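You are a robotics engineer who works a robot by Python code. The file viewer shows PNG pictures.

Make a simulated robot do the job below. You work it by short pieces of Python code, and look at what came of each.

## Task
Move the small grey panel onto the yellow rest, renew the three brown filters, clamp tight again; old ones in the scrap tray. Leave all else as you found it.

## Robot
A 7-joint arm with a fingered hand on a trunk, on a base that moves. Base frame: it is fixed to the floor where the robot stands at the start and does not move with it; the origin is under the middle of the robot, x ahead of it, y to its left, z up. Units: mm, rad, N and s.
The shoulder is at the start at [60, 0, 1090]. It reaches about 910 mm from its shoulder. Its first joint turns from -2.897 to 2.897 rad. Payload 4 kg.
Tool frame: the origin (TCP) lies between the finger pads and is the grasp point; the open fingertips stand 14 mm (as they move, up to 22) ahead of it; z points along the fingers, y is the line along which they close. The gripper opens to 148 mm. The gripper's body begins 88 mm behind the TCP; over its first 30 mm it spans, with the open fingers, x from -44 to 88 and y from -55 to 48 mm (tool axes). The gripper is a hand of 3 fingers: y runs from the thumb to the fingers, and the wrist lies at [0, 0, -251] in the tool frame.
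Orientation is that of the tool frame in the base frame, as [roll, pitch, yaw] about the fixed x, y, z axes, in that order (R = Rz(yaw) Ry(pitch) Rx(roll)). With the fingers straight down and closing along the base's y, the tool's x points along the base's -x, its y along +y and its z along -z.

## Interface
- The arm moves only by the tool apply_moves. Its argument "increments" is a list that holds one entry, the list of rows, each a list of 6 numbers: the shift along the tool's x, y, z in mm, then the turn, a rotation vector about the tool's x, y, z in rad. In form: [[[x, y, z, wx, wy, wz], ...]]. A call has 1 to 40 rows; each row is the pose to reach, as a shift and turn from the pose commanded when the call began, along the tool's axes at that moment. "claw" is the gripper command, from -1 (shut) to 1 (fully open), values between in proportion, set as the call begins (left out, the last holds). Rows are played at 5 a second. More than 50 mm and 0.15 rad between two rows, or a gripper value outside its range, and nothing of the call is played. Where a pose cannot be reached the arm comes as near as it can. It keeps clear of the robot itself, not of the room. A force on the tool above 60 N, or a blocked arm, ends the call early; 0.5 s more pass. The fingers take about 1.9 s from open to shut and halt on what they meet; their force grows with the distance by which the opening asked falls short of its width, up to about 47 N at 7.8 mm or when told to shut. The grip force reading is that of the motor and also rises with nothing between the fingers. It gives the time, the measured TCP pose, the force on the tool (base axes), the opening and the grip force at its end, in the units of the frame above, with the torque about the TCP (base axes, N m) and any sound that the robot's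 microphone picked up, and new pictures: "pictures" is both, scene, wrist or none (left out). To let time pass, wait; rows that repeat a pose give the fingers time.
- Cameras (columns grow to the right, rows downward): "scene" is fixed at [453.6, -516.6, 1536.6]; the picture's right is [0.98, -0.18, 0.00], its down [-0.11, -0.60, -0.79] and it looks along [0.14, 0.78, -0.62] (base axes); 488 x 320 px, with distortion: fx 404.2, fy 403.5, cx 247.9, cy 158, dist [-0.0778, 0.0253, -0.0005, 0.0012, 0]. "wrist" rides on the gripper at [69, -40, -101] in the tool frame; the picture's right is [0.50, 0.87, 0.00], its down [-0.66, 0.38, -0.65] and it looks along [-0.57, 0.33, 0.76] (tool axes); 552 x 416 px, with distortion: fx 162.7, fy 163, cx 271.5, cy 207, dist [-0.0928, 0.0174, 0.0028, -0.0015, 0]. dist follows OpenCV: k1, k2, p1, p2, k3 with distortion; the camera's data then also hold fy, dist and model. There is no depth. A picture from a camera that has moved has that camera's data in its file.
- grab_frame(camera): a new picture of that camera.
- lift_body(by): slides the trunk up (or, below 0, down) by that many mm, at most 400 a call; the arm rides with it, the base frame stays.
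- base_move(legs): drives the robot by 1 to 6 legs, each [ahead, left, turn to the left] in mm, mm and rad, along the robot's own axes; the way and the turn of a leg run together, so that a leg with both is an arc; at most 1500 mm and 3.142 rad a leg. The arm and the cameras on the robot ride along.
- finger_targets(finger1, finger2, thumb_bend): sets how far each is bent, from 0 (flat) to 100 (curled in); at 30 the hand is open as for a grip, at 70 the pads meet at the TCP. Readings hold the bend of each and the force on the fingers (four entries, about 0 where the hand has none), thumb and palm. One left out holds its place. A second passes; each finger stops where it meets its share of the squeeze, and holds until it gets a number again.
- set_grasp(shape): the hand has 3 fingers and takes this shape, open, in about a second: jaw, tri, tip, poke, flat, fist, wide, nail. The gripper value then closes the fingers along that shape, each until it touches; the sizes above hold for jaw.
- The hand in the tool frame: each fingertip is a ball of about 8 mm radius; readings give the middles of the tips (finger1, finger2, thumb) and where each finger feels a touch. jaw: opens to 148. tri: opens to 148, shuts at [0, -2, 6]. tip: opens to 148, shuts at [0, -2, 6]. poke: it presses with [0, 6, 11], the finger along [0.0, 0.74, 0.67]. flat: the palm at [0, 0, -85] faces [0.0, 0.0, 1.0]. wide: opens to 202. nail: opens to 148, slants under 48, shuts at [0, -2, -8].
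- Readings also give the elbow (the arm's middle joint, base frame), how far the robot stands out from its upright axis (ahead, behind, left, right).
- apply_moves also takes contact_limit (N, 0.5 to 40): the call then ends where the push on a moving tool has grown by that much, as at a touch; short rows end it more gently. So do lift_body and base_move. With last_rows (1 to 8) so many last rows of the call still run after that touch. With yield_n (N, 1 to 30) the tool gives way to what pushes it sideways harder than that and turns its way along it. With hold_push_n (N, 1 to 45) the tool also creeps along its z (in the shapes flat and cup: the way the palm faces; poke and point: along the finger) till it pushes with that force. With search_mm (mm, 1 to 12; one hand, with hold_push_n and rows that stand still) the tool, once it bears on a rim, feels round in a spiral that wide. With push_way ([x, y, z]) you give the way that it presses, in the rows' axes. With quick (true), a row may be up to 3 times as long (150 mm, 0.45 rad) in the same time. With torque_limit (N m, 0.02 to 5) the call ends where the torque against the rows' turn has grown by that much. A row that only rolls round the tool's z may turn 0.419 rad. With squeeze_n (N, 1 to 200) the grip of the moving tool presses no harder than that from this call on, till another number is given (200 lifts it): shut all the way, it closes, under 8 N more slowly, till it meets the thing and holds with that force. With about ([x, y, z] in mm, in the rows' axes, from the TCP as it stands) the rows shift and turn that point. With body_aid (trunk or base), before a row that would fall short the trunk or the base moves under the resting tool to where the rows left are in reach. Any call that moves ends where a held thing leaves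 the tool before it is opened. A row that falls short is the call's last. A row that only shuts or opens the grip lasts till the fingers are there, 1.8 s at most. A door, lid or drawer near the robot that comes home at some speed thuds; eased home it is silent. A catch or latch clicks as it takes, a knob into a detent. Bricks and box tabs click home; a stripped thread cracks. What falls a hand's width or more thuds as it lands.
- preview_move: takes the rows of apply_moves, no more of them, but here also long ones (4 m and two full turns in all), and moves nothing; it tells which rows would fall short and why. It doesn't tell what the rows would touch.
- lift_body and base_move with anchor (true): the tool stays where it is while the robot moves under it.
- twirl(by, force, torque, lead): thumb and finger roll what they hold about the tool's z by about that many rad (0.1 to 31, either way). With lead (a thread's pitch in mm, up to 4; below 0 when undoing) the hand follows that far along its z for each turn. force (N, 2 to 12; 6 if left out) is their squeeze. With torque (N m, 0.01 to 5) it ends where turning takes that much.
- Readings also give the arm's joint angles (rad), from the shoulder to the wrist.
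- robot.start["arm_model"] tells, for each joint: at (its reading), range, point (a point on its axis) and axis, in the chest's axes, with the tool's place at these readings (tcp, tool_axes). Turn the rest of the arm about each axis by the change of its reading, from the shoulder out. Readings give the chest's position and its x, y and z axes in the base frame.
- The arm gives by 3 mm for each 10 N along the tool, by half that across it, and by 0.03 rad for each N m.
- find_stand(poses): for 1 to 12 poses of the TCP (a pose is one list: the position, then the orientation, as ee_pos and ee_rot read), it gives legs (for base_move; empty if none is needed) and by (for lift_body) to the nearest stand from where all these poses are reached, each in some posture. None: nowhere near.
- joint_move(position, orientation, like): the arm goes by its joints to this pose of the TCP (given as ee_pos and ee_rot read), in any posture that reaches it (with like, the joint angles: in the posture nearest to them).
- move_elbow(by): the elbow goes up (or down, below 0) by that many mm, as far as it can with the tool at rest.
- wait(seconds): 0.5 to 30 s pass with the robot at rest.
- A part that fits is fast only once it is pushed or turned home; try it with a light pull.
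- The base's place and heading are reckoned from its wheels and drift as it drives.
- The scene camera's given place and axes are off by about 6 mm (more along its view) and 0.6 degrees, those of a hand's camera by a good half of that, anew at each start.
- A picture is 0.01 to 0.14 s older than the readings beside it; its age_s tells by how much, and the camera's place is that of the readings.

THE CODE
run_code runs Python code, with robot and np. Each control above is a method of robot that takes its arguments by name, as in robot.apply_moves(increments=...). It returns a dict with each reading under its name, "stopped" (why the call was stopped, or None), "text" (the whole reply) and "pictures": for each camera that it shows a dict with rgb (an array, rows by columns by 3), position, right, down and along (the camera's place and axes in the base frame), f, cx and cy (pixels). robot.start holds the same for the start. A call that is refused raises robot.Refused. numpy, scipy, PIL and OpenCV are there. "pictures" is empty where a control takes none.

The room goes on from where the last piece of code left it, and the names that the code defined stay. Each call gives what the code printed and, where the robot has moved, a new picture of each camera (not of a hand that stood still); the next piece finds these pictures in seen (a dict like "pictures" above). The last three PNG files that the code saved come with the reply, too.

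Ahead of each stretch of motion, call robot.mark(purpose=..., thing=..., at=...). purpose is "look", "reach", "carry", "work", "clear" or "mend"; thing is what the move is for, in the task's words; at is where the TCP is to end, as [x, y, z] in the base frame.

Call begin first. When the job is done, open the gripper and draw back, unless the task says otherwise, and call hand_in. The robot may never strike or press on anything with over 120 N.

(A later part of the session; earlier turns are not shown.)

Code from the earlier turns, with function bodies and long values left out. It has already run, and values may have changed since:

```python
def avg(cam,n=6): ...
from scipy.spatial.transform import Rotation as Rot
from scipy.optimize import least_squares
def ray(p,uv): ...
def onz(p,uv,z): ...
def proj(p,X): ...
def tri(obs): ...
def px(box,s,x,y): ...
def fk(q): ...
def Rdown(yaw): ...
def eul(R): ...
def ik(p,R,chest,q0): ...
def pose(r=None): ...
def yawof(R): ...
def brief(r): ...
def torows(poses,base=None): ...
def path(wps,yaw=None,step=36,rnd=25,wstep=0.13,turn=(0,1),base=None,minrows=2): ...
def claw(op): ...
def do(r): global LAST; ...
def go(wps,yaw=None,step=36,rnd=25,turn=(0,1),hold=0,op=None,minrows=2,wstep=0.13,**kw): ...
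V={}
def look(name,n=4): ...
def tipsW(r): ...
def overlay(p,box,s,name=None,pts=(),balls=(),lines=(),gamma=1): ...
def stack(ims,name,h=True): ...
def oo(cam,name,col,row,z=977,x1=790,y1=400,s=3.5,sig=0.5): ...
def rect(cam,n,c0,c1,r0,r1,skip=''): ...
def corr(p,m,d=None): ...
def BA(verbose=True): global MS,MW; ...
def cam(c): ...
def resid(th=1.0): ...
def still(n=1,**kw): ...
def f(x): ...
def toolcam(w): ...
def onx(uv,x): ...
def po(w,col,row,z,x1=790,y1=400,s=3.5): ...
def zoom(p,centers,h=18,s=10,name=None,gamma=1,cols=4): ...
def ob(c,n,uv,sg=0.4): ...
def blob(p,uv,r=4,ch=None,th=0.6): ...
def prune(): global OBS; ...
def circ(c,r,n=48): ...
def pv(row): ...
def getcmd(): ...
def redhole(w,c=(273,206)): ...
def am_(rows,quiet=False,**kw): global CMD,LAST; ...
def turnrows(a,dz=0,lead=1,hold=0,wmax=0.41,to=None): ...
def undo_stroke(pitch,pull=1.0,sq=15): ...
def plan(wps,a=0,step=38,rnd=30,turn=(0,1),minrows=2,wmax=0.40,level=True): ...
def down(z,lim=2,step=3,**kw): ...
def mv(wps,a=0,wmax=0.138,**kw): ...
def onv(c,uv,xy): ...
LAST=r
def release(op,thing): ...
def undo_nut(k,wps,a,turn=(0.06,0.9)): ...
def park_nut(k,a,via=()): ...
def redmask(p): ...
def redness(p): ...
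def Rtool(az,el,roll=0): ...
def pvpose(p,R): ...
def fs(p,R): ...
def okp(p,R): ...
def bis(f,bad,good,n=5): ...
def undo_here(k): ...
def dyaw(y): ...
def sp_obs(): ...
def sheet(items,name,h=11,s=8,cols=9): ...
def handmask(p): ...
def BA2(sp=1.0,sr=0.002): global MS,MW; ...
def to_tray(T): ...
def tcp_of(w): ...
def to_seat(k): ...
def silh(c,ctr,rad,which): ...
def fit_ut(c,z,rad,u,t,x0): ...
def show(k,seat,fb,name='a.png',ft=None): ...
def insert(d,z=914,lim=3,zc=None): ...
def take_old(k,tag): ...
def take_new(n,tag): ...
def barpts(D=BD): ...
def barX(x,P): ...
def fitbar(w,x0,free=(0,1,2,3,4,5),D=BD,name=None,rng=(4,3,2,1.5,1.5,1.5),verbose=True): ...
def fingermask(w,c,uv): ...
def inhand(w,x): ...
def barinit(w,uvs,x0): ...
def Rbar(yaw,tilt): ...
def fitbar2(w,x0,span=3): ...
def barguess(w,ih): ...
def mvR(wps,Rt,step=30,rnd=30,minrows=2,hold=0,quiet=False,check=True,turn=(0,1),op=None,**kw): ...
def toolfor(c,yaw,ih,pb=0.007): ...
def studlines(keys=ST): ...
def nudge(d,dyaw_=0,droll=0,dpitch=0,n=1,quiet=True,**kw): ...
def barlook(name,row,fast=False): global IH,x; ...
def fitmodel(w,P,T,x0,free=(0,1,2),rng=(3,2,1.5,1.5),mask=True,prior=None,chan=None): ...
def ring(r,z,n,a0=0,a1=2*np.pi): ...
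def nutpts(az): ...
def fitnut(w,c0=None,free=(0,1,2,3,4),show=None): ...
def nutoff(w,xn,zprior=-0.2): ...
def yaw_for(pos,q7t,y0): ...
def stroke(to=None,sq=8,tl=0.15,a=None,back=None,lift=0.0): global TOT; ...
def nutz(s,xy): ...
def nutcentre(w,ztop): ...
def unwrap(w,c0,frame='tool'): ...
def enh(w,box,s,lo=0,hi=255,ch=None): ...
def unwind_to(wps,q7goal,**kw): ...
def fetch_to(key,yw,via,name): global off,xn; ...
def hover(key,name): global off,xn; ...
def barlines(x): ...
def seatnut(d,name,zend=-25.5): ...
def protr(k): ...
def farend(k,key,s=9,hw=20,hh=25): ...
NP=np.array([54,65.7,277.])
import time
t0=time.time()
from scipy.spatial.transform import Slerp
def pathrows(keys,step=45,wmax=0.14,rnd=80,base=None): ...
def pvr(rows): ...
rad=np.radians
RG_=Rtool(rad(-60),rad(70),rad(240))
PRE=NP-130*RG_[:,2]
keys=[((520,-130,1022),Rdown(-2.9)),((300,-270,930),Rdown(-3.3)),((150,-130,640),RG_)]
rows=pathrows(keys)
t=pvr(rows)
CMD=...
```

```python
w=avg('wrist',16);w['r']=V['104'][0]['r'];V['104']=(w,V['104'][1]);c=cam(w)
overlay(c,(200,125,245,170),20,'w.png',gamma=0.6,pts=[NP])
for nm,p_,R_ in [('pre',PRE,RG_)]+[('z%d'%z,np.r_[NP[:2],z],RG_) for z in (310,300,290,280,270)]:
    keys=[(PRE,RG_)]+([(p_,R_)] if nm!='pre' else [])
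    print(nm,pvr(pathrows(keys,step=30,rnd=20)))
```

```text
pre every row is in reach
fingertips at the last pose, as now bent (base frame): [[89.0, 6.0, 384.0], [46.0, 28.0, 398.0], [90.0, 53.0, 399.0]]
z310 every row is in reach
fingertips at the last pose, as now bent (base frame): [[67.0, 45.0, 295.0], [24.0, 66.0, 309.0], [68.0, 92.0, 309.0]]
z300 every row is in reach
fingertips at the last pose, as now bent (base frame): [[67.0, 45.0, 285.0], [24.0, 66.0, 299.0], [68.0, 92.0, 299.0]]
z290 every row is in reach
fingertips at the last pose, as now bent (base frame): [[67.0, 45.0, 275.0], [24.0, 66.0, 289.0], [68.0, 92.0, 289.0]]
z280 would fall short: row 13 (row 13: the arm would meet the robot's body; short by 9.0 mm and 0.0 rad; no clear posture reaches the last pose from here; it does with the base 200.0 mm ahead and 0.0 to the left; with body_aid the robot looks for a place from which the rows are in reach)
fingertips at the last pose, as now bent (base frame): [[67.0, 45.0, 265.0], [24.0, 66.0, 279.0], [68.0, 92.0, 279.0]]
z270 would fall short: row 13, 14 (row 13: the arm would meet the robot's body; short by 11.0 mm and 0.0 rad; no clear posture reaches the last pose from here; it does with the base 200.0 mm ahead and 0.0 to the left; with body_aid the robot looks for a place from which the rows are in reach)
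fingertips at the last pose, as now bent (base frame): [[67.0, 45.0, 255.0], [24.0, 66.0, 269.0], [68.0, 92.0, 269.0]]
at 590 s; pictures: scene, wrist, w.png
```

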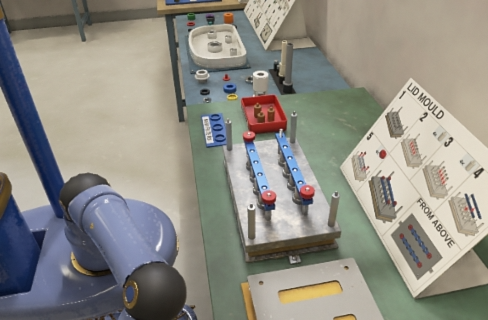

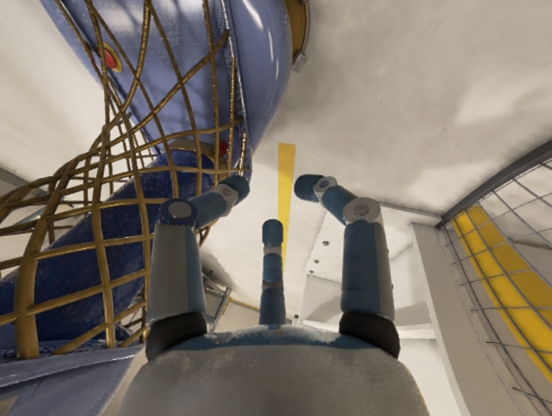

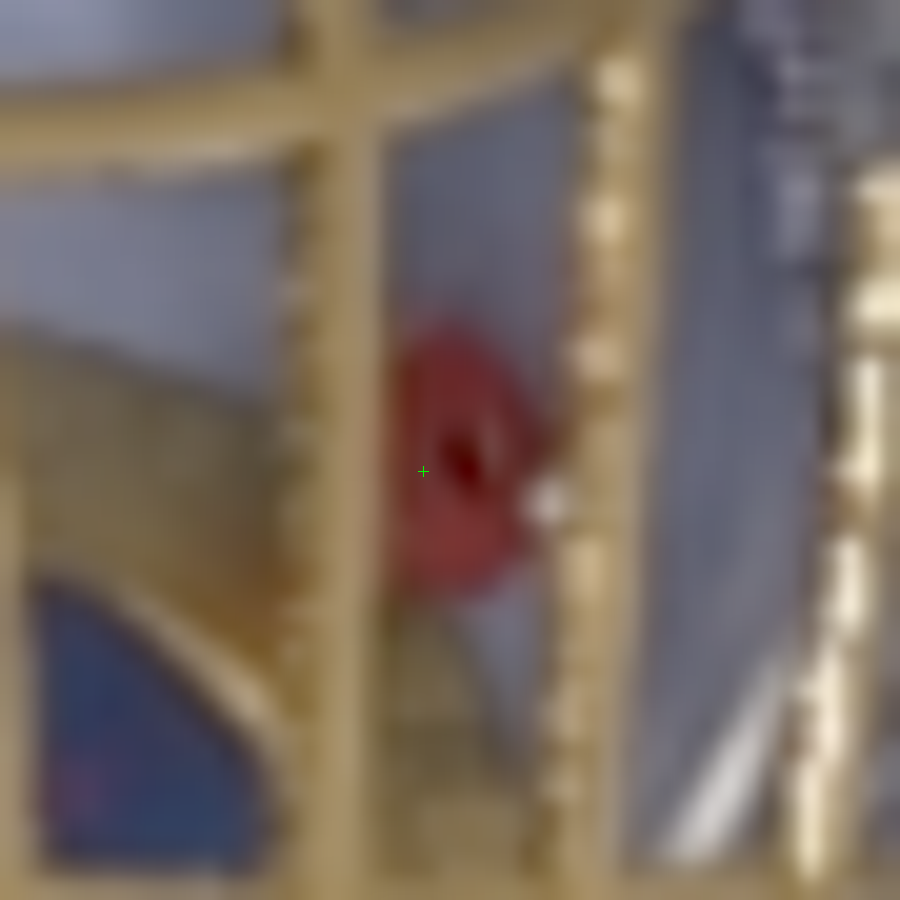

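```python
rows=pathrows([(PRE,RG_)],step=22);r=am_(rows,contact_limit=5)
w=avg('wrist',12);w['r']={k:v for k,v in LAST.items() if k!='pictures'};V['105']=(w,None);c=cam(w);u=proj(c,NP)[0].round().astype(int);print(u,tcp_of(w)[0])
overlay(c,(0,0,552,416),2.2,'s.png',pts=[NP],gamma=0.7)
overlay(c,(u[0]-30,u[1]-30,u[0]+30,u[1]+30),15,'w.png',gamma=0.6,pts=[NP])
```

```text
t 598.7 stop: None pos [76.8, 27.3, 400.1] rot [-2.958, 0.306, -0.495] yaw 2.647 F [-0.3, 0.5, -0.4] T [0.0, -0.04, 0.02] open 40.5 grip 0.0
   tips [[24.9, 14.4, 6.2], [-25.4, 14.9, 6.0], [0.3, -28.1, 5.9]] ff [0.1, 0.0, 0.0, 0.1, 0.0, 0.1] q [1.29, 1.644, -0.501, 2.131, 2.131, 0.475, -1.504]
   > joints allow a turn about the tool's z of: [5.411, -1.92]
   cmd [ 76.23  27.19 399.16] [-2.9616  0.3007 -0.4963]
[272 147] [ 76.36670482  27.75213327 400.50099982]
at 599 s; pictures: scene, wrist, s.png, w.png
```

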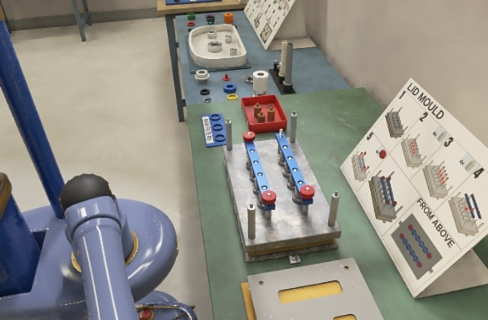

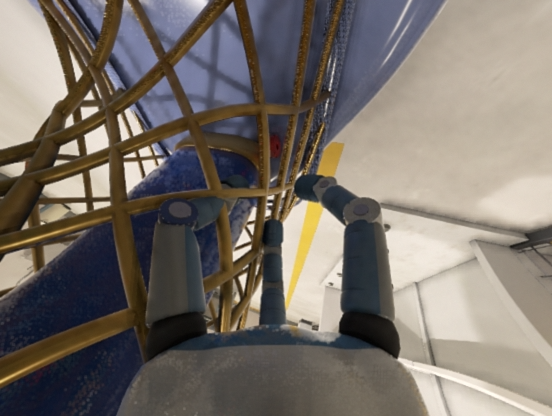

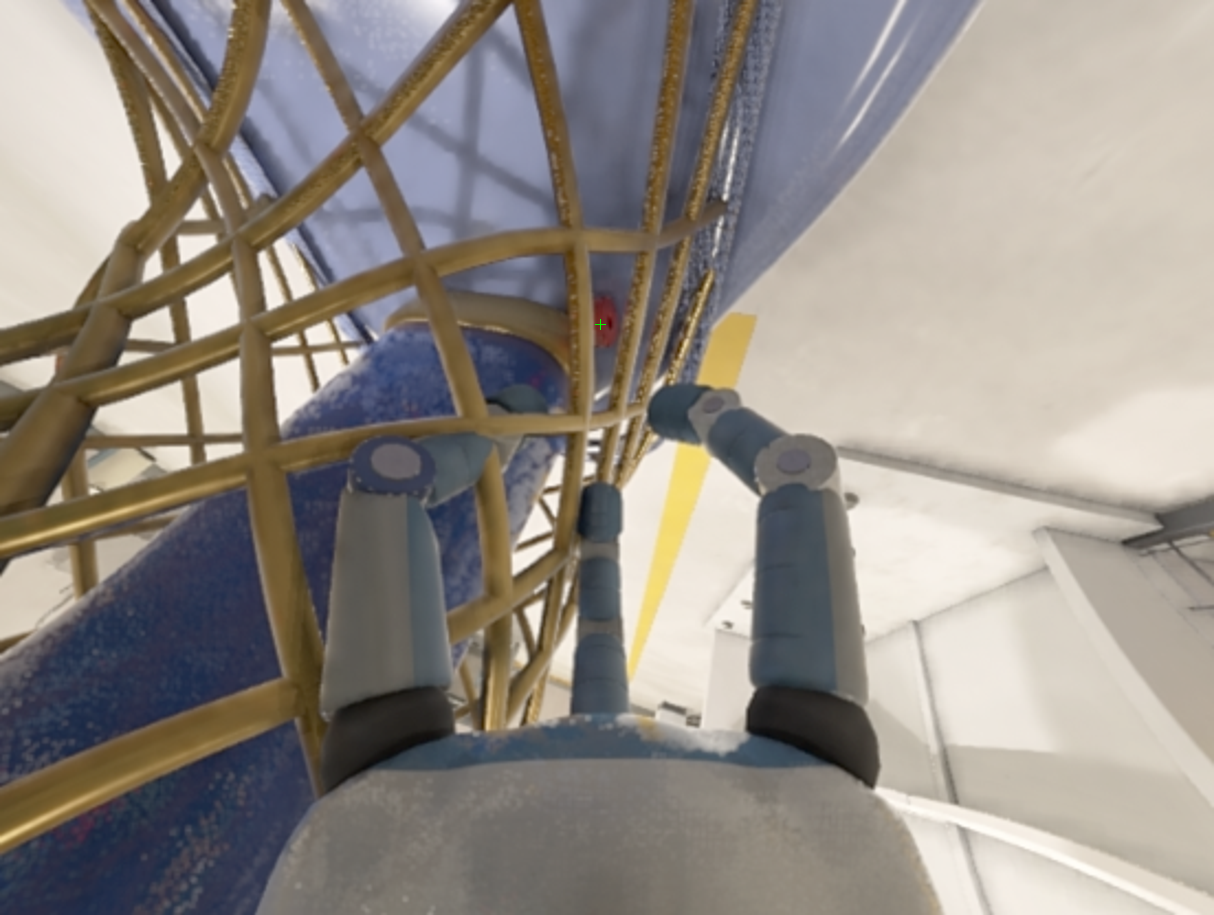

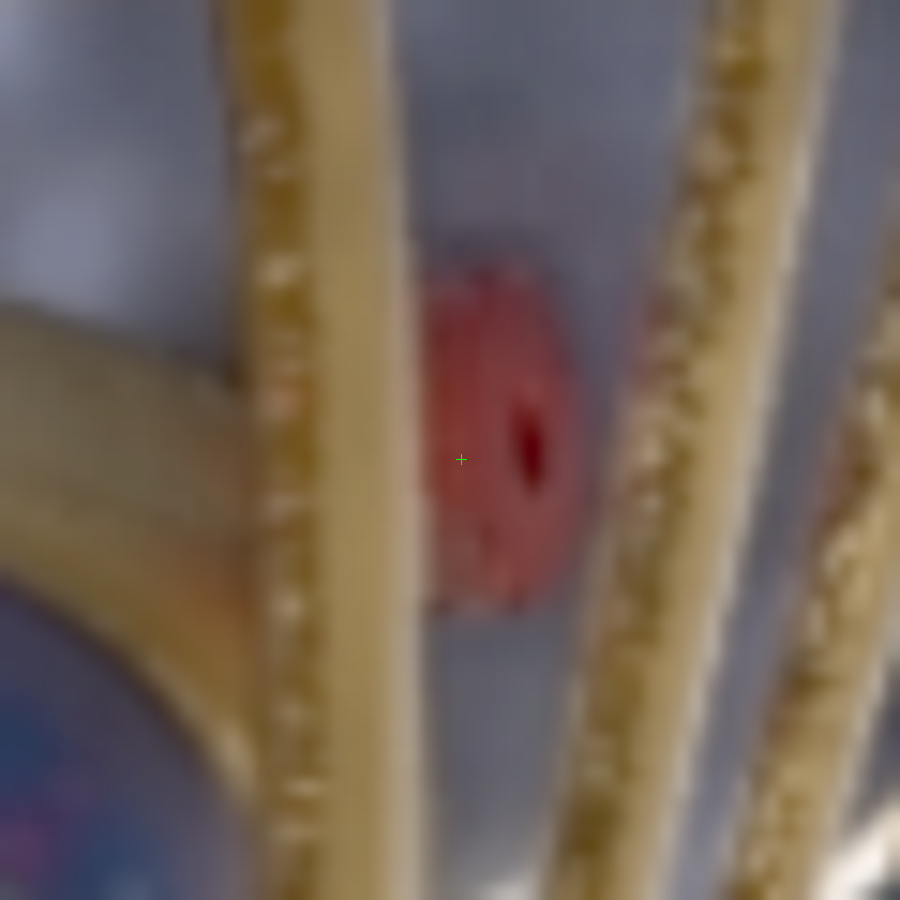

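```python
c4=cam(V['104'][0]);c5=cam(V['105'][0]);b4=(200,125,245,170);b5=(242,117,302,177)
X,e=tri([(c4,px(b4,20,463,462)),(c5,px(b5,15,530,448))]);print('bore',X,e)
def axes(n):
    n=np.array(n)/np.linalg.norm(n);a=np.cross([0,0,1],n);a/=np.linalg.norm(a);return a,np.cross(n,a),n
def nvec(az,el): return np.array([np.cos(az)*np.cos(el),np.sin(az)*np.cos(el),np.sin(el)])
def ncirc(X,n,r,d,m=120):
    a,b,n=axes(n);t=np.linspace(0,2*np.pi,m)[:,None];return X-d*n+r*(np.cos(t)*a+np.sin(t)*b)
def nutlines(X,n): return [ncirc(X,n,15.1,0),ncirc(X,n,4.5,0),ncirc(X,n,15.1,11.5),ncirc(X,n,8,18)]
obs=[(c5,[px(b5,15,*q) for q in [(548,300),(572,385),(583,480),(570,545),(548,590)]],px(b5,15,530,448)),
     (c4,[px(b4,20,*q) for q in [(440,320),(480,338),(515,390),(538,450),(528,550),(480,595)]],px(b4,20,463,462))]
def f(z):
    X=z[:3];n=nvec(z[3],z[4]);o=[]
    for c,pts,b in obs:
        C=proj(c,ncirc(X,n,15.1,0,600));o+=[np.linalg.norm(C-q,axis=1).min() for q in np.array(pts)];o+=list(1.5*(proj(c,X)[0]-b))
    return np.array(o)
for i0 in [(-1.57,0.1),(-1.2,0.3),(-1.9,0.)]:
    s_=least_squares(f,np.r_[X,i0],x_scale=[1,1,1,.03,.03],diff_step=1e-3);print(s_.x.round(2),np.degrees(s_.x[3:]).round(1),np.sqrt(np.mean(s_.fun**2)))
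NX=s_.x[:3];NN=nvec(*s_.x[3:])
ims=[overlay(c4,b4,13,gamma=0.6,lines=nutlines(NX,NN)),overlay(c5,b5,10,gamma=0.6,lines=nutlines(NX,NN))]
c=cam(V['58'][0]);u=proj(c,NX)[0].round().astype(int);ims.append(overlay(c,(u[0]-12,u[1]-12,u[0]+12,u[1]+12),25,gamma=0.7,lines=nutlines(NX,NN)))
stack(ims,'fit.png')
```

```text
bore [ 57.46947818  58.27532718 279.13637177] [0.07864680898610535, 0.0786468089860791]
[ 57.47  58.46 278.97  -1.4    0.  ] [-79.9   0.1] 0.181928501992254
[ 57.57  58.38 279.14  -1.4    0.  ] [-80.   0.] 0.18096102069381723
[ 57.4  58.5 278.9  -1.4   0. ] [-80.    0.3] 0.18293274824430586
at 599 s; pictures: fit.png
```

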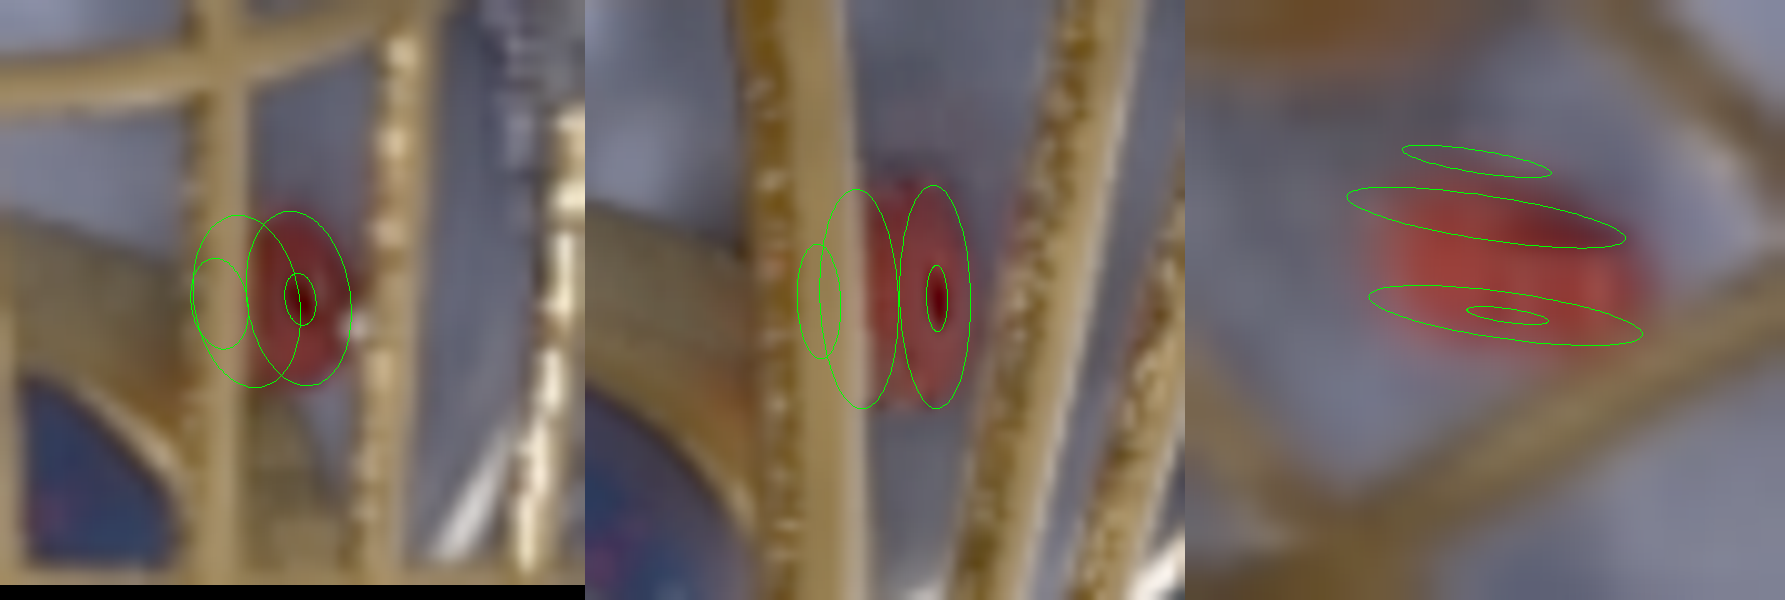

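```python
def Rlean(beta,azl,tilt):
    ax=np.array([-np.sin(rad(azl)),np.cos(rad(azl)),0])
    return Rot.from_rotvec(ax*rad(tilt)).as_matrix()@Rtool(rad(beta),rad(90),rad(240))
print(np.abs(Rlean(-60,-60,20)-RG_).max())
def tcpN(R,d,h): return NX-d*NN+[0,0,h]-6*R[:,2]
def reach(p,R):
    t=pvr(pathrows([(p-40*R[:,2],R),(p,R)],step=25,rnd=15));return t.startswith('every row')
t0=time.time()
for beta in (-80,-68):
  for azl in (-80,-60,-40):
    out=[]
    for tilt in (10,14,18,22,26):
        R=Rlean(beta,azl,tilt);out.append(bis(lambda d:reach(tcpN(R,d,9),R),16.,-16.,4))
    print(beta,azl,out)
print(time.time()-t0)
```

```text
5.551115123125783e-17
-80 -80 [-8.0, -2.0, 2.0, 4.0, 4.0]
-80 -60 [-8.0, 0.0, 2.0, 4.0, 4.0]
-80 -40 [-8.0, 0.0, 0.0, 2.0, 4.0]
-68 -80 [-8.0, 0.0, 8.0, 10.0, 10.0]
-68 -60 [-10.0, -2.0, 6.0, 10.0, 10.0]
-68 -40 [-12.0, -4.0, 10.0, 10.0, 10.0]
73.88515710830688
at 599 s; pictures: scene, wrist
```

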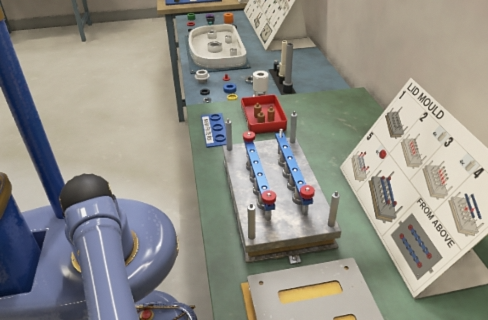

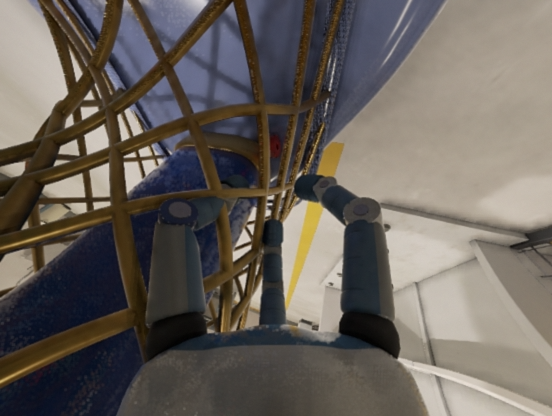

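```python
RA=Rlean(-71,-52,19);pA=tcpN(RA,10,3);print(pA)
rows=pathrows([(pA-45*RA[:,2],RA)],step=22);t=pvr(rows);print(t)
if t.startswith('every row'):
    r=am_(rows,claw=claw(36),squeeze_n=6)
    w=avg('wrist',12);w['r']={k:v for k,v in LAST.items() if k!='pictures'};V['106']=(w,None);c=cam(w);u=proj(c,NX)[0].round().astype(int);print(u,tcp_of(w)[0])
    b6=(u[0]-45,u[1]-35,u[0]+35,u[1]+45);print(b6)
    stack([overlay(c,b6,11,gamma=0.6),overlay(c,b6,11,gamma=0.6,lines=nutlines(NX,NN))],'w.png')
    for d,h in [(12,3),(10,3),(10,1),(8,3),(10,5)]:
        print(d,h,pvr(pathrows([(tcpN(RA,d,h),RA)],step=15)))
```

```text
[ 56.86436365  66.80705301 287.52937505]
every row is in reach
fingertips at the last pose, as now bent (base frame): [[73.0, 31.0, 316.0], [37.0, 61.0, 331.0], [84.0, 79.0, 326.0]]
t 600.3 stop: None pos [65.7, 56.0, 329.7] rot [-3.076, 0.324, -0.701] yaw 2.441 F [0.3, -0.4, -0.4] T [-0.02, 0.05, 0.03] open 35.8 grip 0.2
   tips [[22.4, 11.5, 6.5], [-22.5, 13.4, 5.9], [-0.4, -26.5, 6.2]] ff [0.1, 0.0, 0.0, 0.1, 0.0, 0.1] q [1.278, 1.885, -0.456, 1.977, 2.423, 0.525, -1.466]
   > joints allow a turn about the tool's z of: [0.175, -0.524]
   cmd [ 65.88  55.26 330.08] [-3.076   0.3253 -0.7048]
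[281 171] [ 64.95797853  55.95426144 330.8392429 ]
(np.int64(236), np.int64(136), np.int64(316), np.int64(216))
12 3 would fall short: row 4, 5 (row 4: the arm would meet the robot's body; short by 7.0 mm and 0.0 rad; no clear posture reaches the last pose from here; it does with the base 71.0 mm ahead and 71.0 to the left; with body_aid the robot looks for a place from which the rows are in reach)
fingertips at the last pose, as now bent (base frame): [[63.0, 48.0, 274.0], [31.0, 74.0, 288.0], [72.0, 90.0, 284.0]]
10 3 would fall short: row 5 (row 5: the arm would meet the robot's body; short by 6.0 mm and 0.0 rad; no clear posture reaches the last pose from here; it does with the base 71.0 mm ahead and 71.0 to the left; with body_aid the robot looks for a place from which the rows are in reach)
fingertips at the last pose, as now bent (base frame): [[64.0, 46.0, 274.0], [31.0, 72.0, 288.0], [73.0, 88.0, 284.0]]
10 1 would fall short: row 6 (row 6: the arm would meet the robot's body; short by 6.0 mm and 0.0 rad; no clear posture reaches the last pose from here; it does with the base 200.0 mm ahead and 0.0 to the left; with body_aid the robot looks for a place from which the rows are in reach)
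fingertips at the last pose, as now bent (base frame): [[64.0, 46.0, 272.0], [31.0, 72.0, 286.0], [73.0, 88.0, 282.0]]
8 3 every row is in reach
fingertips at the last pose, as now bent (base frame): [[64.0, 44.0, 274.0], [32.0, 70.0, 288.0], [73.0, 86.0, 284.0]]
10 5 would fall short: row 5 (row 5: the arm would meet the robot's body; short by 6.0 mm and 0.0 rad; no clear posture reaches the last pose from here; it does with the base 71.0 mm ahead and 71.0 to the left; it does with the tool turned by [-0.017, 0.244, 0.07] rad about the base axes; with body_aid the robot looks for a place from which the rows are in reach)
fingertips at the last pose, as now bent (base frame): [[64.0, 46.0, 276.0], [31.0, 72.0, 290.0], [73.0, 88.0, 286.0]]
at 600 s; pictures: scene, wrist, w.png
```

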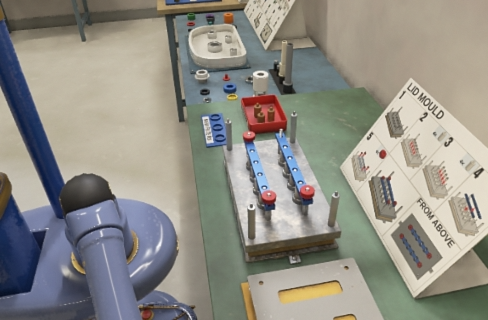

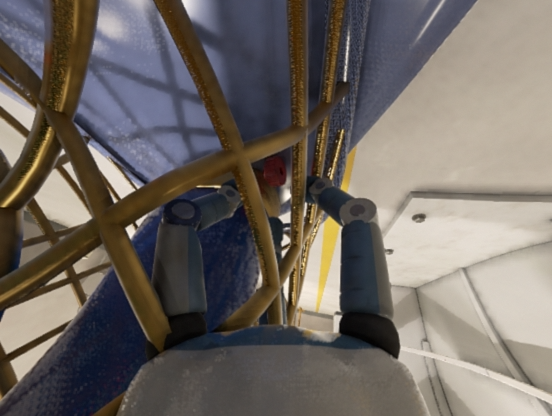

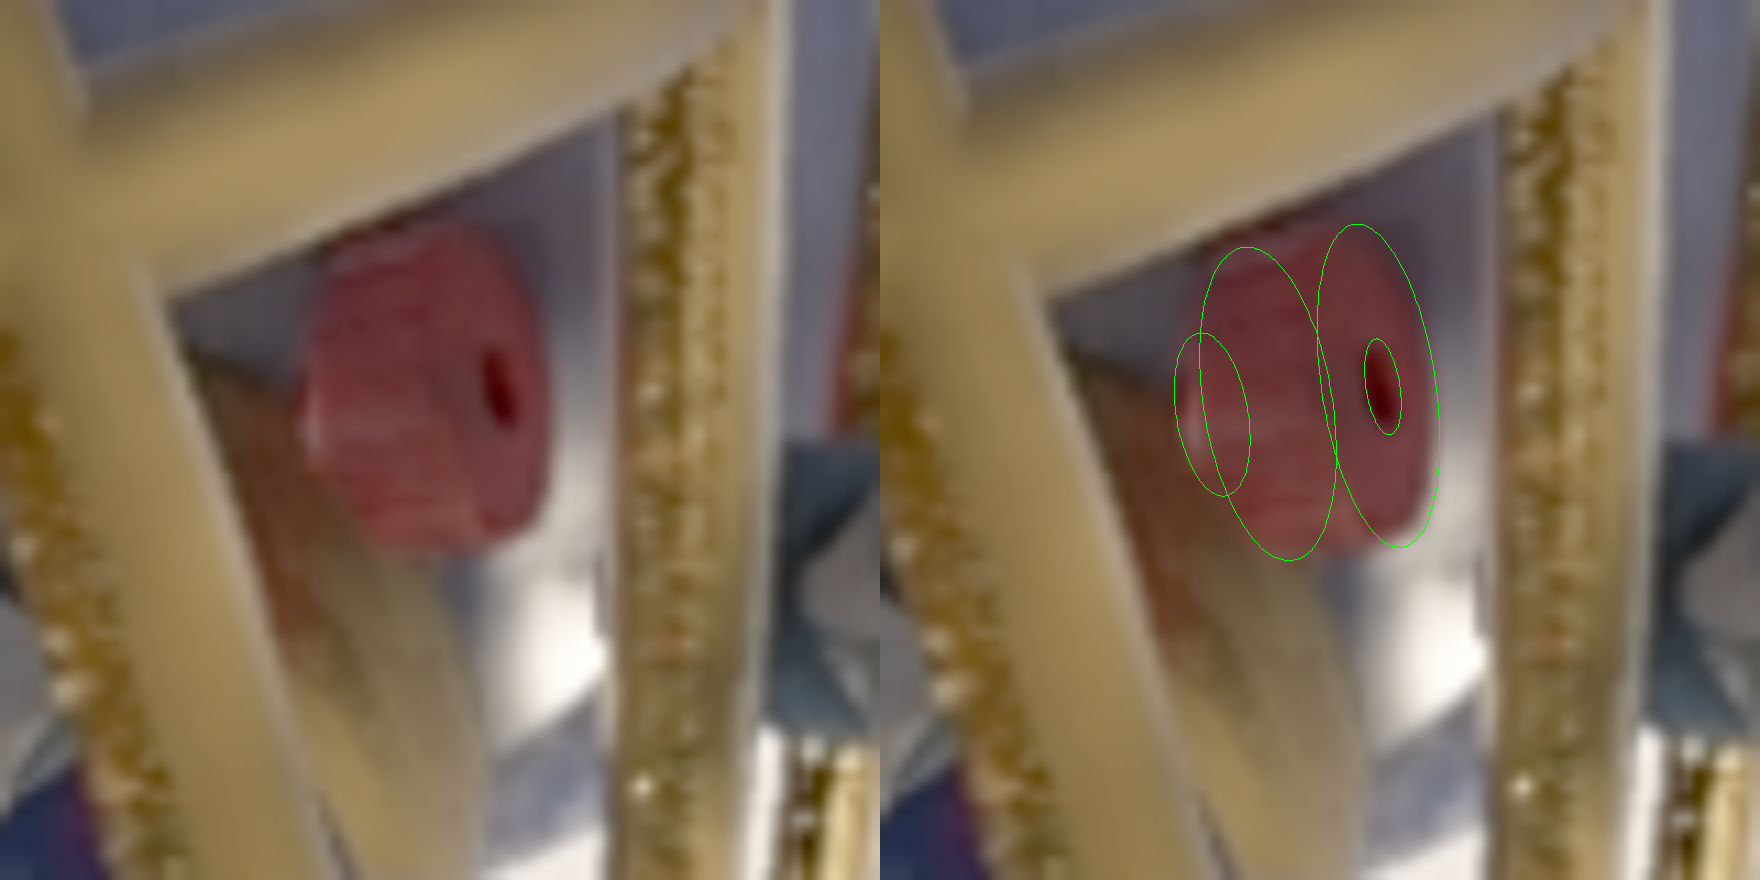

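```python
import re
def shortby(p,R):
    rows=pathrows([(p,R)],step=25);rows+=[rows[-1]]
    t=pvr(rows[:-1])
    if t.startswith('every row'): return 0,t
    return t
R=RA
for d in (9,10,12,14,16,20):
    t=pvr(torows([(tcpN(R,2,6),R),(tcpN(R,d,6),R)],CMD));print(d,t.split(';')[:2])
def dlim(R,h=6,d=18):
    rows=pathrows([(tcpN(R,-6,h),R)],step=25)+torows([(tcpN(R,d,h),R)],CMD);t=pvr(rows)
    m=re.search(r'row (\d+): (.*?); short by ([\d.]+) mm and ([\d.]+)',t)
    if not m: return 'ok' if t.startswith('every') else t[:80]
    return (d-float(m.group(3)),float(m.group(4))) if int(m.group(1))==len(rows) else 'early'
for beta in (-80,-71,-62,-53):
  for azl in (-75,-55,-35):
    print(beta,azl,[dlim(Rlean(beta,azl,tilt)) for tilt in (15,19,23,28)])
```

```text
9 ['every row is in reach\nfingertips at the last pose, as now bent (base frame): [[64.0, 45.0, 277.0], [31.0, 71.0, 291.0], [73.0, 87.0, 286.0]]']
10 ['every row is in reach\nfingertips at the last pose, as now bent (base frame): [[64.0, 46.0, 277.0], [31.0, 72.0, 291.0], [73.0, 88.0, 287.0]]']
12 ["would fall short: row 2 (row 2: the arm would meet the robot's body", ' short by 4.0 mm and 0.0 rad']
14 ["would fall short: row 2 (row 2: the arm would meet the robot's body", ' short by 6.0 mm and 0.0 rad']
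16 ["would fall short: row 2 (row 2: the arm would meet the robot's body", ' short by 8.0 mm and 0.0 rad']
20 ["would fall short: row 2 (row 2: the arm would meet the robot's body", ' short by 13.0 mm and 0.0 rad']
-80 -75 [(0.0, 0.0), (3.0, 0.0), (5.0, 0.0), (5.0, 0.0)]
-80 -55 [(0.0, 0.0), (3.0, 0.0), (3.0, 0.0), (6.0, 0.0)]
-80 -35 [(0.0, 0.0), (0.0, 0.0), (2.0, 0.0), (3.0, 0.0)]
-71 -75 [(2.0, 0.0), (8.0, 0.0), (8.0, 0.0), (8.0, 0.0)]
-71 -55 [(-1.0, 0.0), (8.0, 0.0), (9.0, 0.0), (9.0, 0.0)]
-71 -35 [(-1.0, 0.0), (8.0, 0.0), (8.0, 0.0), (9.0, 0.0)]
-62 -75 [(3.0, 0.0), (12.0, 0.0), (12.0, 0.0), (12.0, 0.0)]
-62 -55 [(0.0, 0.0), (8.0, 0.0), (12.0, 0.0), (14.0, 0.0)]
-62 -35 [(-4.0, 0.0), (6.0, 0.0), (12.0, 0.0), (13.0, 0.0)]
-53 -75 [(6.0, 0.0), (13.0, 0.0), 'ok', 'ok']
-53 -55 [(2.0, 0.0), (9.0, 0.0), 'ok', 'ok']
-53 -35 [(-3.0, 0.0), (5.0, 0.0), 'ok', 'ok']
at 600 s; pictures: scene, wrist
```

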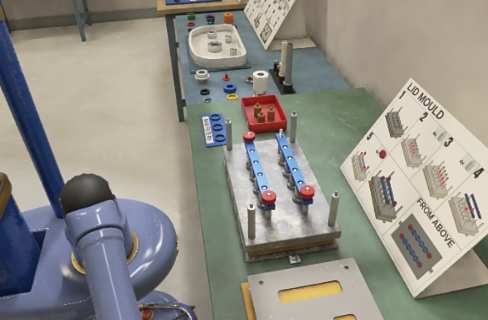

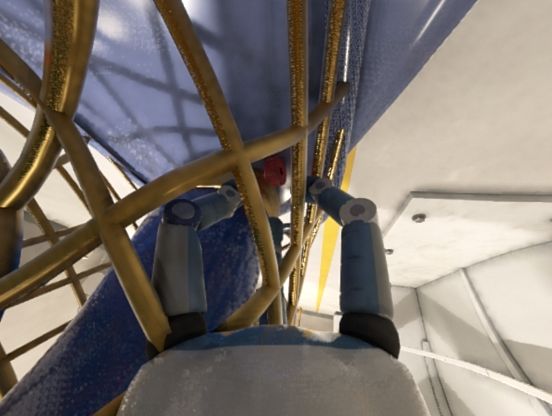

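```python
def nutdist(P,X=None,n=None):
    X=NX if X is None else X;n=NN if n is None else n
    v=np.atleast_2d(P)-X;a=-(v@n);rr=np.linalg.norm(v+np.outer(a,n),axis=1)
    def box(R,a0,a1):
        dr=rr-R;da=np.maximum(a0-a,a-a1);return np.where((dr>0)&(da>0),np.hypot(np.maximum(dr,0),np.maximum(da,0)),np.maximum(dr,da))
    return np.minimum(box(15.4,0,12.3),box(8,12,18.3))
def tipsat(r): return np.array([[.866*r,.5*r,6],[-.866*r,.5*r,6],[0,-r,6]])
def evalgrip(R,p,r0=26.):
    cl=np.min([nutdist(tipsat(r0)@R.T+p-s*R[:,2])-8 for s in np.linspace(0,45,46)],0)
    rs=np.linspace(r0,8,200);D=np.array([nutdist(tipsat(r)@R.T+p)-8 for r in rs]);rc=[rs[np.argmax(D[:,i]<0)] for i in range(3)]
    return cl.round(1),np.round(rc,1),(np.array([tipsat(rc[i])[i] for i in range(3)])@R.T+p-NX).round(1).tolist()
a_,b_,_=axes(NN)
for beta,azl,tilt in [(-71,-60,19),(-68,-70,19),(-65,-72,19)]:
    R=Rlean(beta,azl,tilt);print(beta,azl,tilt,dlim(R,3))
    for d in (8,9,10):
        for lat in (0,-2):
            p=tcpN(R,d,2.5)+lat*a_;print('  ',d,lat,*evalgrip(R,p))
print(a_)
```

```text
-71 -60 19 (8.0, 0.0)
   8 0 [8.3 2.7 4.7] [17.  23.2 19.9] [[3.7, -7.4, -3.0], [-23.7, 11.6, 7.4], [11.9, 22.6, 4.6]]
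   8 -2 [8.3 4.5 3.7] [17.  21.5 21.3] [[1.7, -7.8, -3.0], [-24.1, 11.0, 7.1], [10.8, 23.3, 4.7]]
   9 0 [7.3 3.1 5.5] [18.1 22.7 19. ] [[3.9, -7.4, -3.3], [-23.5, 12.5, 7.3], [11.1, 22.9, 4.5]]
   9 -2 [7.3 4.8 4.6] [18.1 21.1 20.9] [[1.9, -7.8, -3.3], [-23.9, 11.9, 7.0], [10.4, 24.0, 4.7]]
   10 0 [6.3 3.6 6.4] [19.2 22.2 18.7] [[4.0, -7.4, -3.7], [-23.1, 13.4, 7.2], [10.7, 23.7, 4.4]]
   10 -2 [6.3 5.3 5.5] [19.2 20.6 20.4] [[2.0, -7.8, -3.7], [-23.5, 12.8, 6.8], [9.9, 24.6, 4.6]]
-68 -70 19 (9.0, 0.0)
   8 0 [8.  2.5 5.1] [17.3 23.5 19.4] [[4.8, -7.3, -3.2], [-24.4, 10.6, 6.1], [10.7, 22.6, 5.8]]
   8 -2 [8.  4.4 4.2] [17.3 21.6 21.3] [[2.8, -7.6, -3.2], [-24.5, 10.0, 5.8], [10.0, 23.7, 6.1]]
   9 0 [7.  2.8 5.9] [18.4 23.1 19. ] [[5.0, -7.3, -3.5], [-24.2, 11.5, 6.0], [10.3, 23.3, 5.7]]
   9 -2 [7.  4.7 5.1] [18.4 21.3 20.8] [[3.0, -7.6, -3.5], [-24.4, 11.0, 5.7], [9.4, 24.3, 6.0]]
   10 0 [6.  3.3 6.8] [19.5 22.7 18.7] [[5.2, -7.2, -3.9], [-24.0, 12.5, 5.9], [9.9, 24.1, 5.7]]
   10 -2 [6.  5.  5.7] [19.5 20.8 20.2] [[3.2, -7.6, -3.9], [-24.2, 11.9, 5.6], [8.9, 24.9, 5.9]]
-65 -72 19 (11.0, 0.0)
   8 0 [7.7 2.5 5.6] [17.5 23.5 19.7] [[5.7, -7.1, -3.2], [-24.6, 9.4, 5.4], [10.1, 23.4, 6.3]]
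   8 -2 [7.7 4.4 4.5] [17.5 21.5 21.4] [[3.7, -7.4, -3.2], [-24.6, 9.0, 5.2], [9.1, 24.4, 6.7]]
   9 0 [6.7 2.7 6.4] [18.6 23.3 19.2] [[6.0, -7.0, -3.5], [-24.6, 10.4, 5.4], [9.7, 24.0, 6.2]]
   9 -2 [6.7 4.6 5.1] [18.6 21.4 20.8] [[4.0, -7.4, -3.5], [-24.7, 9.9, 5.2], [8.6, 24.9, 6.5]]
   10 0 [5.7 3.  7.1] [19.7 22.9 18.7] [[6.2, -7.0, -3.9], [-24.4, 11.4, 5.4], [9.2, 24.6, 6.1]]
   10 -2 [5.7 4.9 5.7] [19.7 21.  20.1] [[4.3, -7.3, -3.9], [-24.5, 10.9, 5.1], [8.0, 25.4, 6.4]]
[ 0.9847768   0.17382361 -0.        ]
at 600 s; pictures: scene, wrist
```

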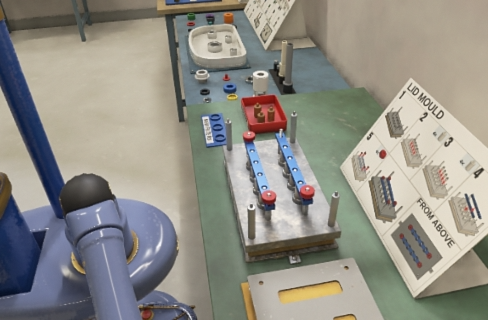

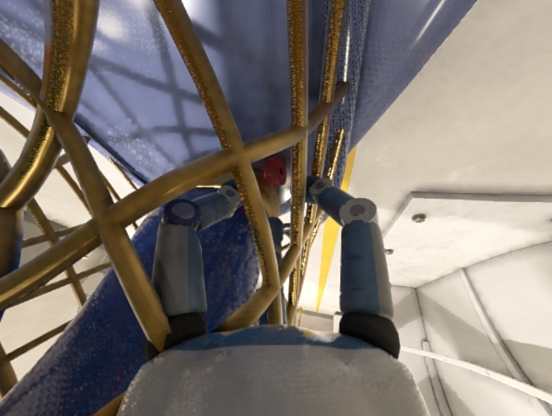

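```python
RA=Rlean(-67,-66,18.5);pA=tcpN(RA,9,3.2)-1.5*a_;print(pA,dlim(RA,3.2),*evalgrip(RA,pA))
rows=pathrows([(pA-22*RA[:,2],RA),(pA,RA)],step=8,rnd=10);t=pvr(rows);print(t)
def wlook(name,n=12):
    w=avg('wrist',n);w['r']={k:v for k,v in LAST.items() if k!='pictures'};V[name]=(w,None);return w
if t.startswith('every row'):
    r=am_(rows,contact_limit=2.5)
    w=wlook('107');c=cam(w);p,R=tcp_of(w);print(p,Rot.from_matrix(R@RA.T).as_rotvec().round(3))
    b6=(230,155,320,245)
    stack([overlay(c,b6,10,gamma=0.6),overlay(c,b6,10,gamma=0.6,lines=nutlines(NX,NN),balls=[(p+R@np.array(t_),8) for t_ in r['fingertips']])],'w.png')
    print((nutdist(np.array(r['fingertips'])@R.T+p)-8).round(1),(np.array(r['fingertips'])@R.T+p-NX).round(1))
```

```text
[ 55.13273825  65.36162469 287.75071739] (8.0, 0.0) [7.  4.4 5.6] [18.4 21.6 20.3] [[3.8, -7.5, -2.7], [-24.2, 10.7, 6.7], [9.4, 24.4, 6.3]]
every row is in reach
fingertips at the last pose, as now bent (base frame): [[64.0, 46.0, 274.0], [29.0, 70.0, 286.0], [70.0, 87.0, 286.0]]
t 602.5 stop: None pos [54.9, 65.1, 289.8] rot [-2.983, 0.284, -0.625] yaw 2.517 F [0.1, -0.8, 0.1] T [-0.02, -0.01, 0.0] open 35.8 grip 0.2
   tips [[22.4, 11.5, 6.5], [-22.5, 13.4, 5.9], [-0.4, -26.5, 6.2]] ff [0.0, 0.0, 0.0, 0.0, 0.1, 0.1] q [1.422, 1.969, -0.459, 1.801, 2.255, 0.485, -1.464]
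   > joints allow a turn about the tool's z of: [0.0, -0.175]
   cmd [ 55.13  65.36 287.75] [-2.9808  0.2812 -0.623 ]
[ 54.33574505  65.12499911 290.27220424] [-0.001  0.006 -0.001]
[5.9 6.1 6.2] [[  6.4 -13.   -2.8]
 [-29.6  10.6  10.1]
 [ 12.1  29.2   9.6]]
at 603 s; pictures: scene, wrist, w.png
```

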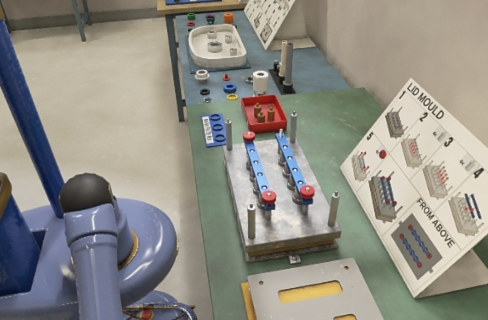

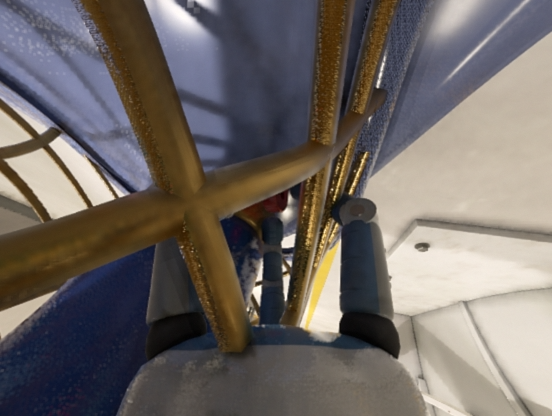

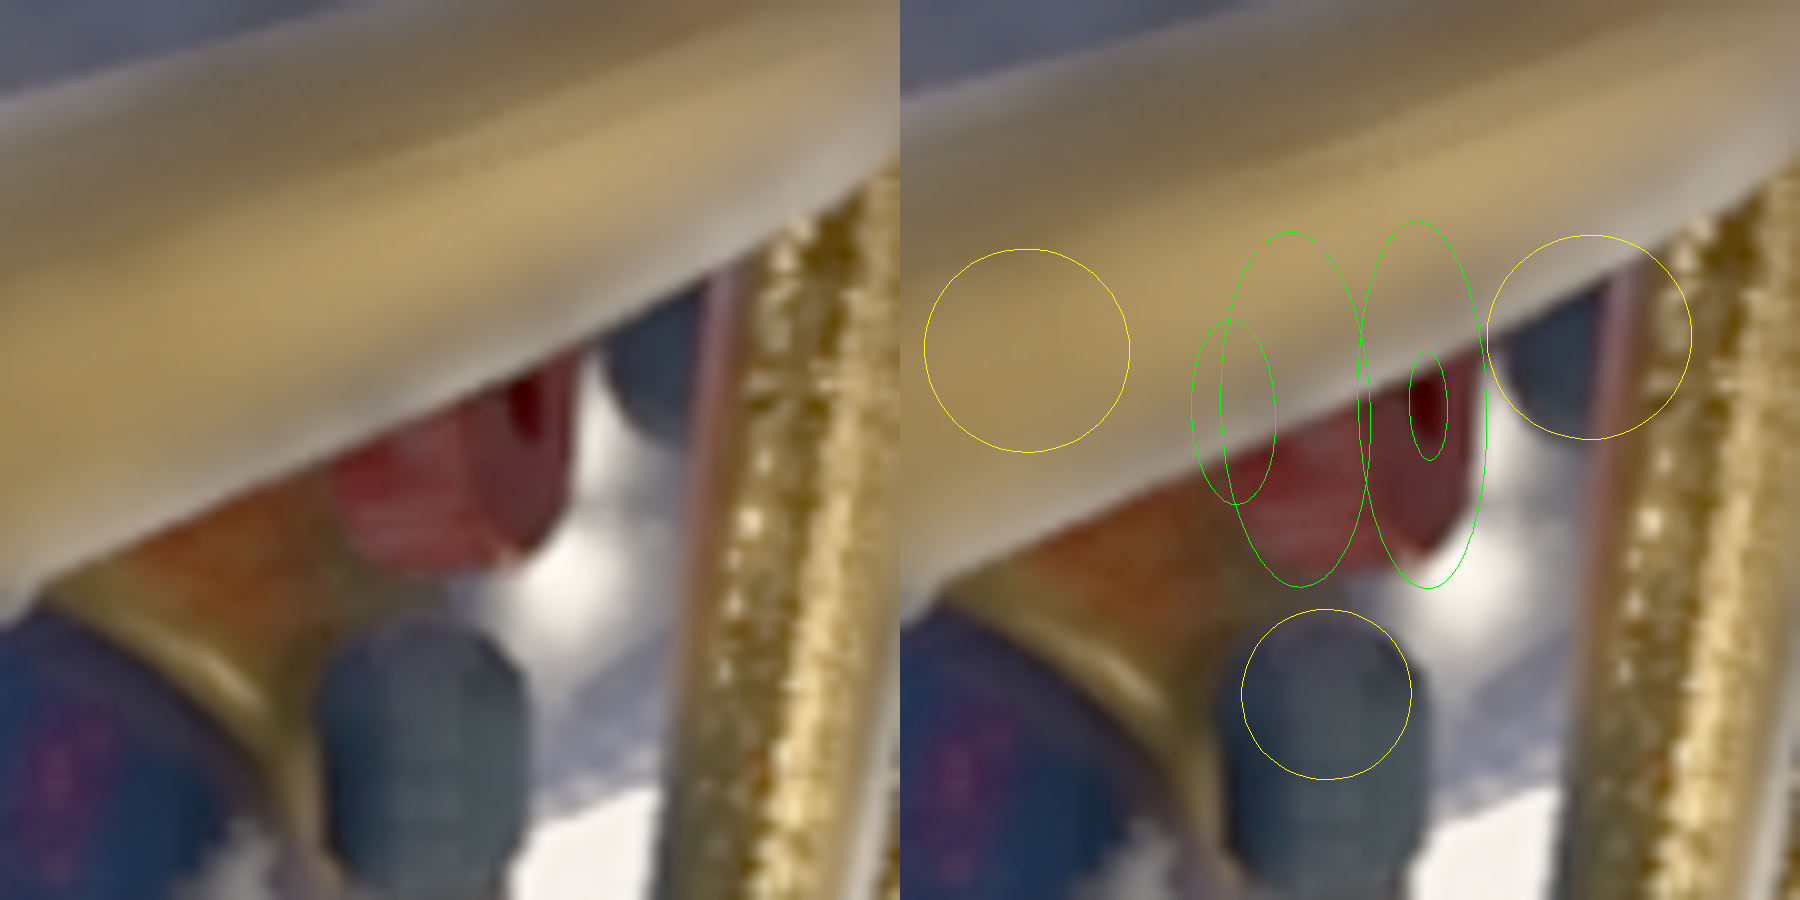

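```python
rows=torows([(CMD[0]+np.array([0.6,0,dz]),CMD[1]) for dz in (0,-1.5,-3,-3)],CMD);print(pvr(rows))
r=am_(rows,claw=claw(31),contact_limit=3)
w=wlook('108');c=cam(w);p,R=tcp_of(w);print(p,Rot.from_matrix(R@RA.T).as_rotvec().round(3))
stack([overlay(c,b6,10,gamma=0.6),overlay(c,b6,10,gamma=0.6,lines=nutlines(NX,NN),balls=[(p+R@np.array(t_),8) for t_ in r['fingertips']])],'w.png')
print((nutdist(np.array(r['fingertips'])@R.T+p)-8).round(1),(np.array(r['fingertips'])@R.T+p-NX).round(1))
```

```text
would fall short: row 3, 4 (row 3: the arm would meet the robot's body; short by 3.0 mm and 0.0 rad; no clear posture reaches the last pose from here; it does with the base 71.0 mm ahead and 71.0 to the left; it does with the tool turned by [0.035, -0.244, -0.087] rad about the base axes; with body_aid the robot looks for a place from which the rows are in reach)
fingertips at the last pose, as now bent (base frame): [[65.0, 45.0, 273.0], [30.0, 69.0, 285.0], [71.0, 87.0, 285.0]]
t 603.7 stop: None pos [55.9, 64.2, 287.0] rot [-2.983, 0.284, -0.625] yaw 2.517 F [-1.0, 0.0, -0.2] T [-0.02, 0.02, 0.04] open 29.4 grip 0.0
   tips [[20.0, 11.5, 7.0], [-19.4, 11.0, 5.6], [-0.3, -23.3, 6.9]] ff [0.0, 0.1, 0.0, 0.1, 0.0, 0.1] q [1.422, 1.976, -0.456, 1.791, 2.255, 0.48, -1.461]
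   > joints allow a turn about the tool's z of: [0.0, -0.175]
   cmd [ 55.73  65.36 284.75] [-2.9808  0.2812 -0.623 ]
[ 53.57525292  64.64872282 286.89403906] [-0.001  0.004  0.   ]
[4.4 2.  1. ] [[  3.8 -12.   -6. ]
 [-26.4  10.1   6.5]
 [  9.3  26.4   5. ]]
at 604 s; pictures: scene, wrist, w.png
```

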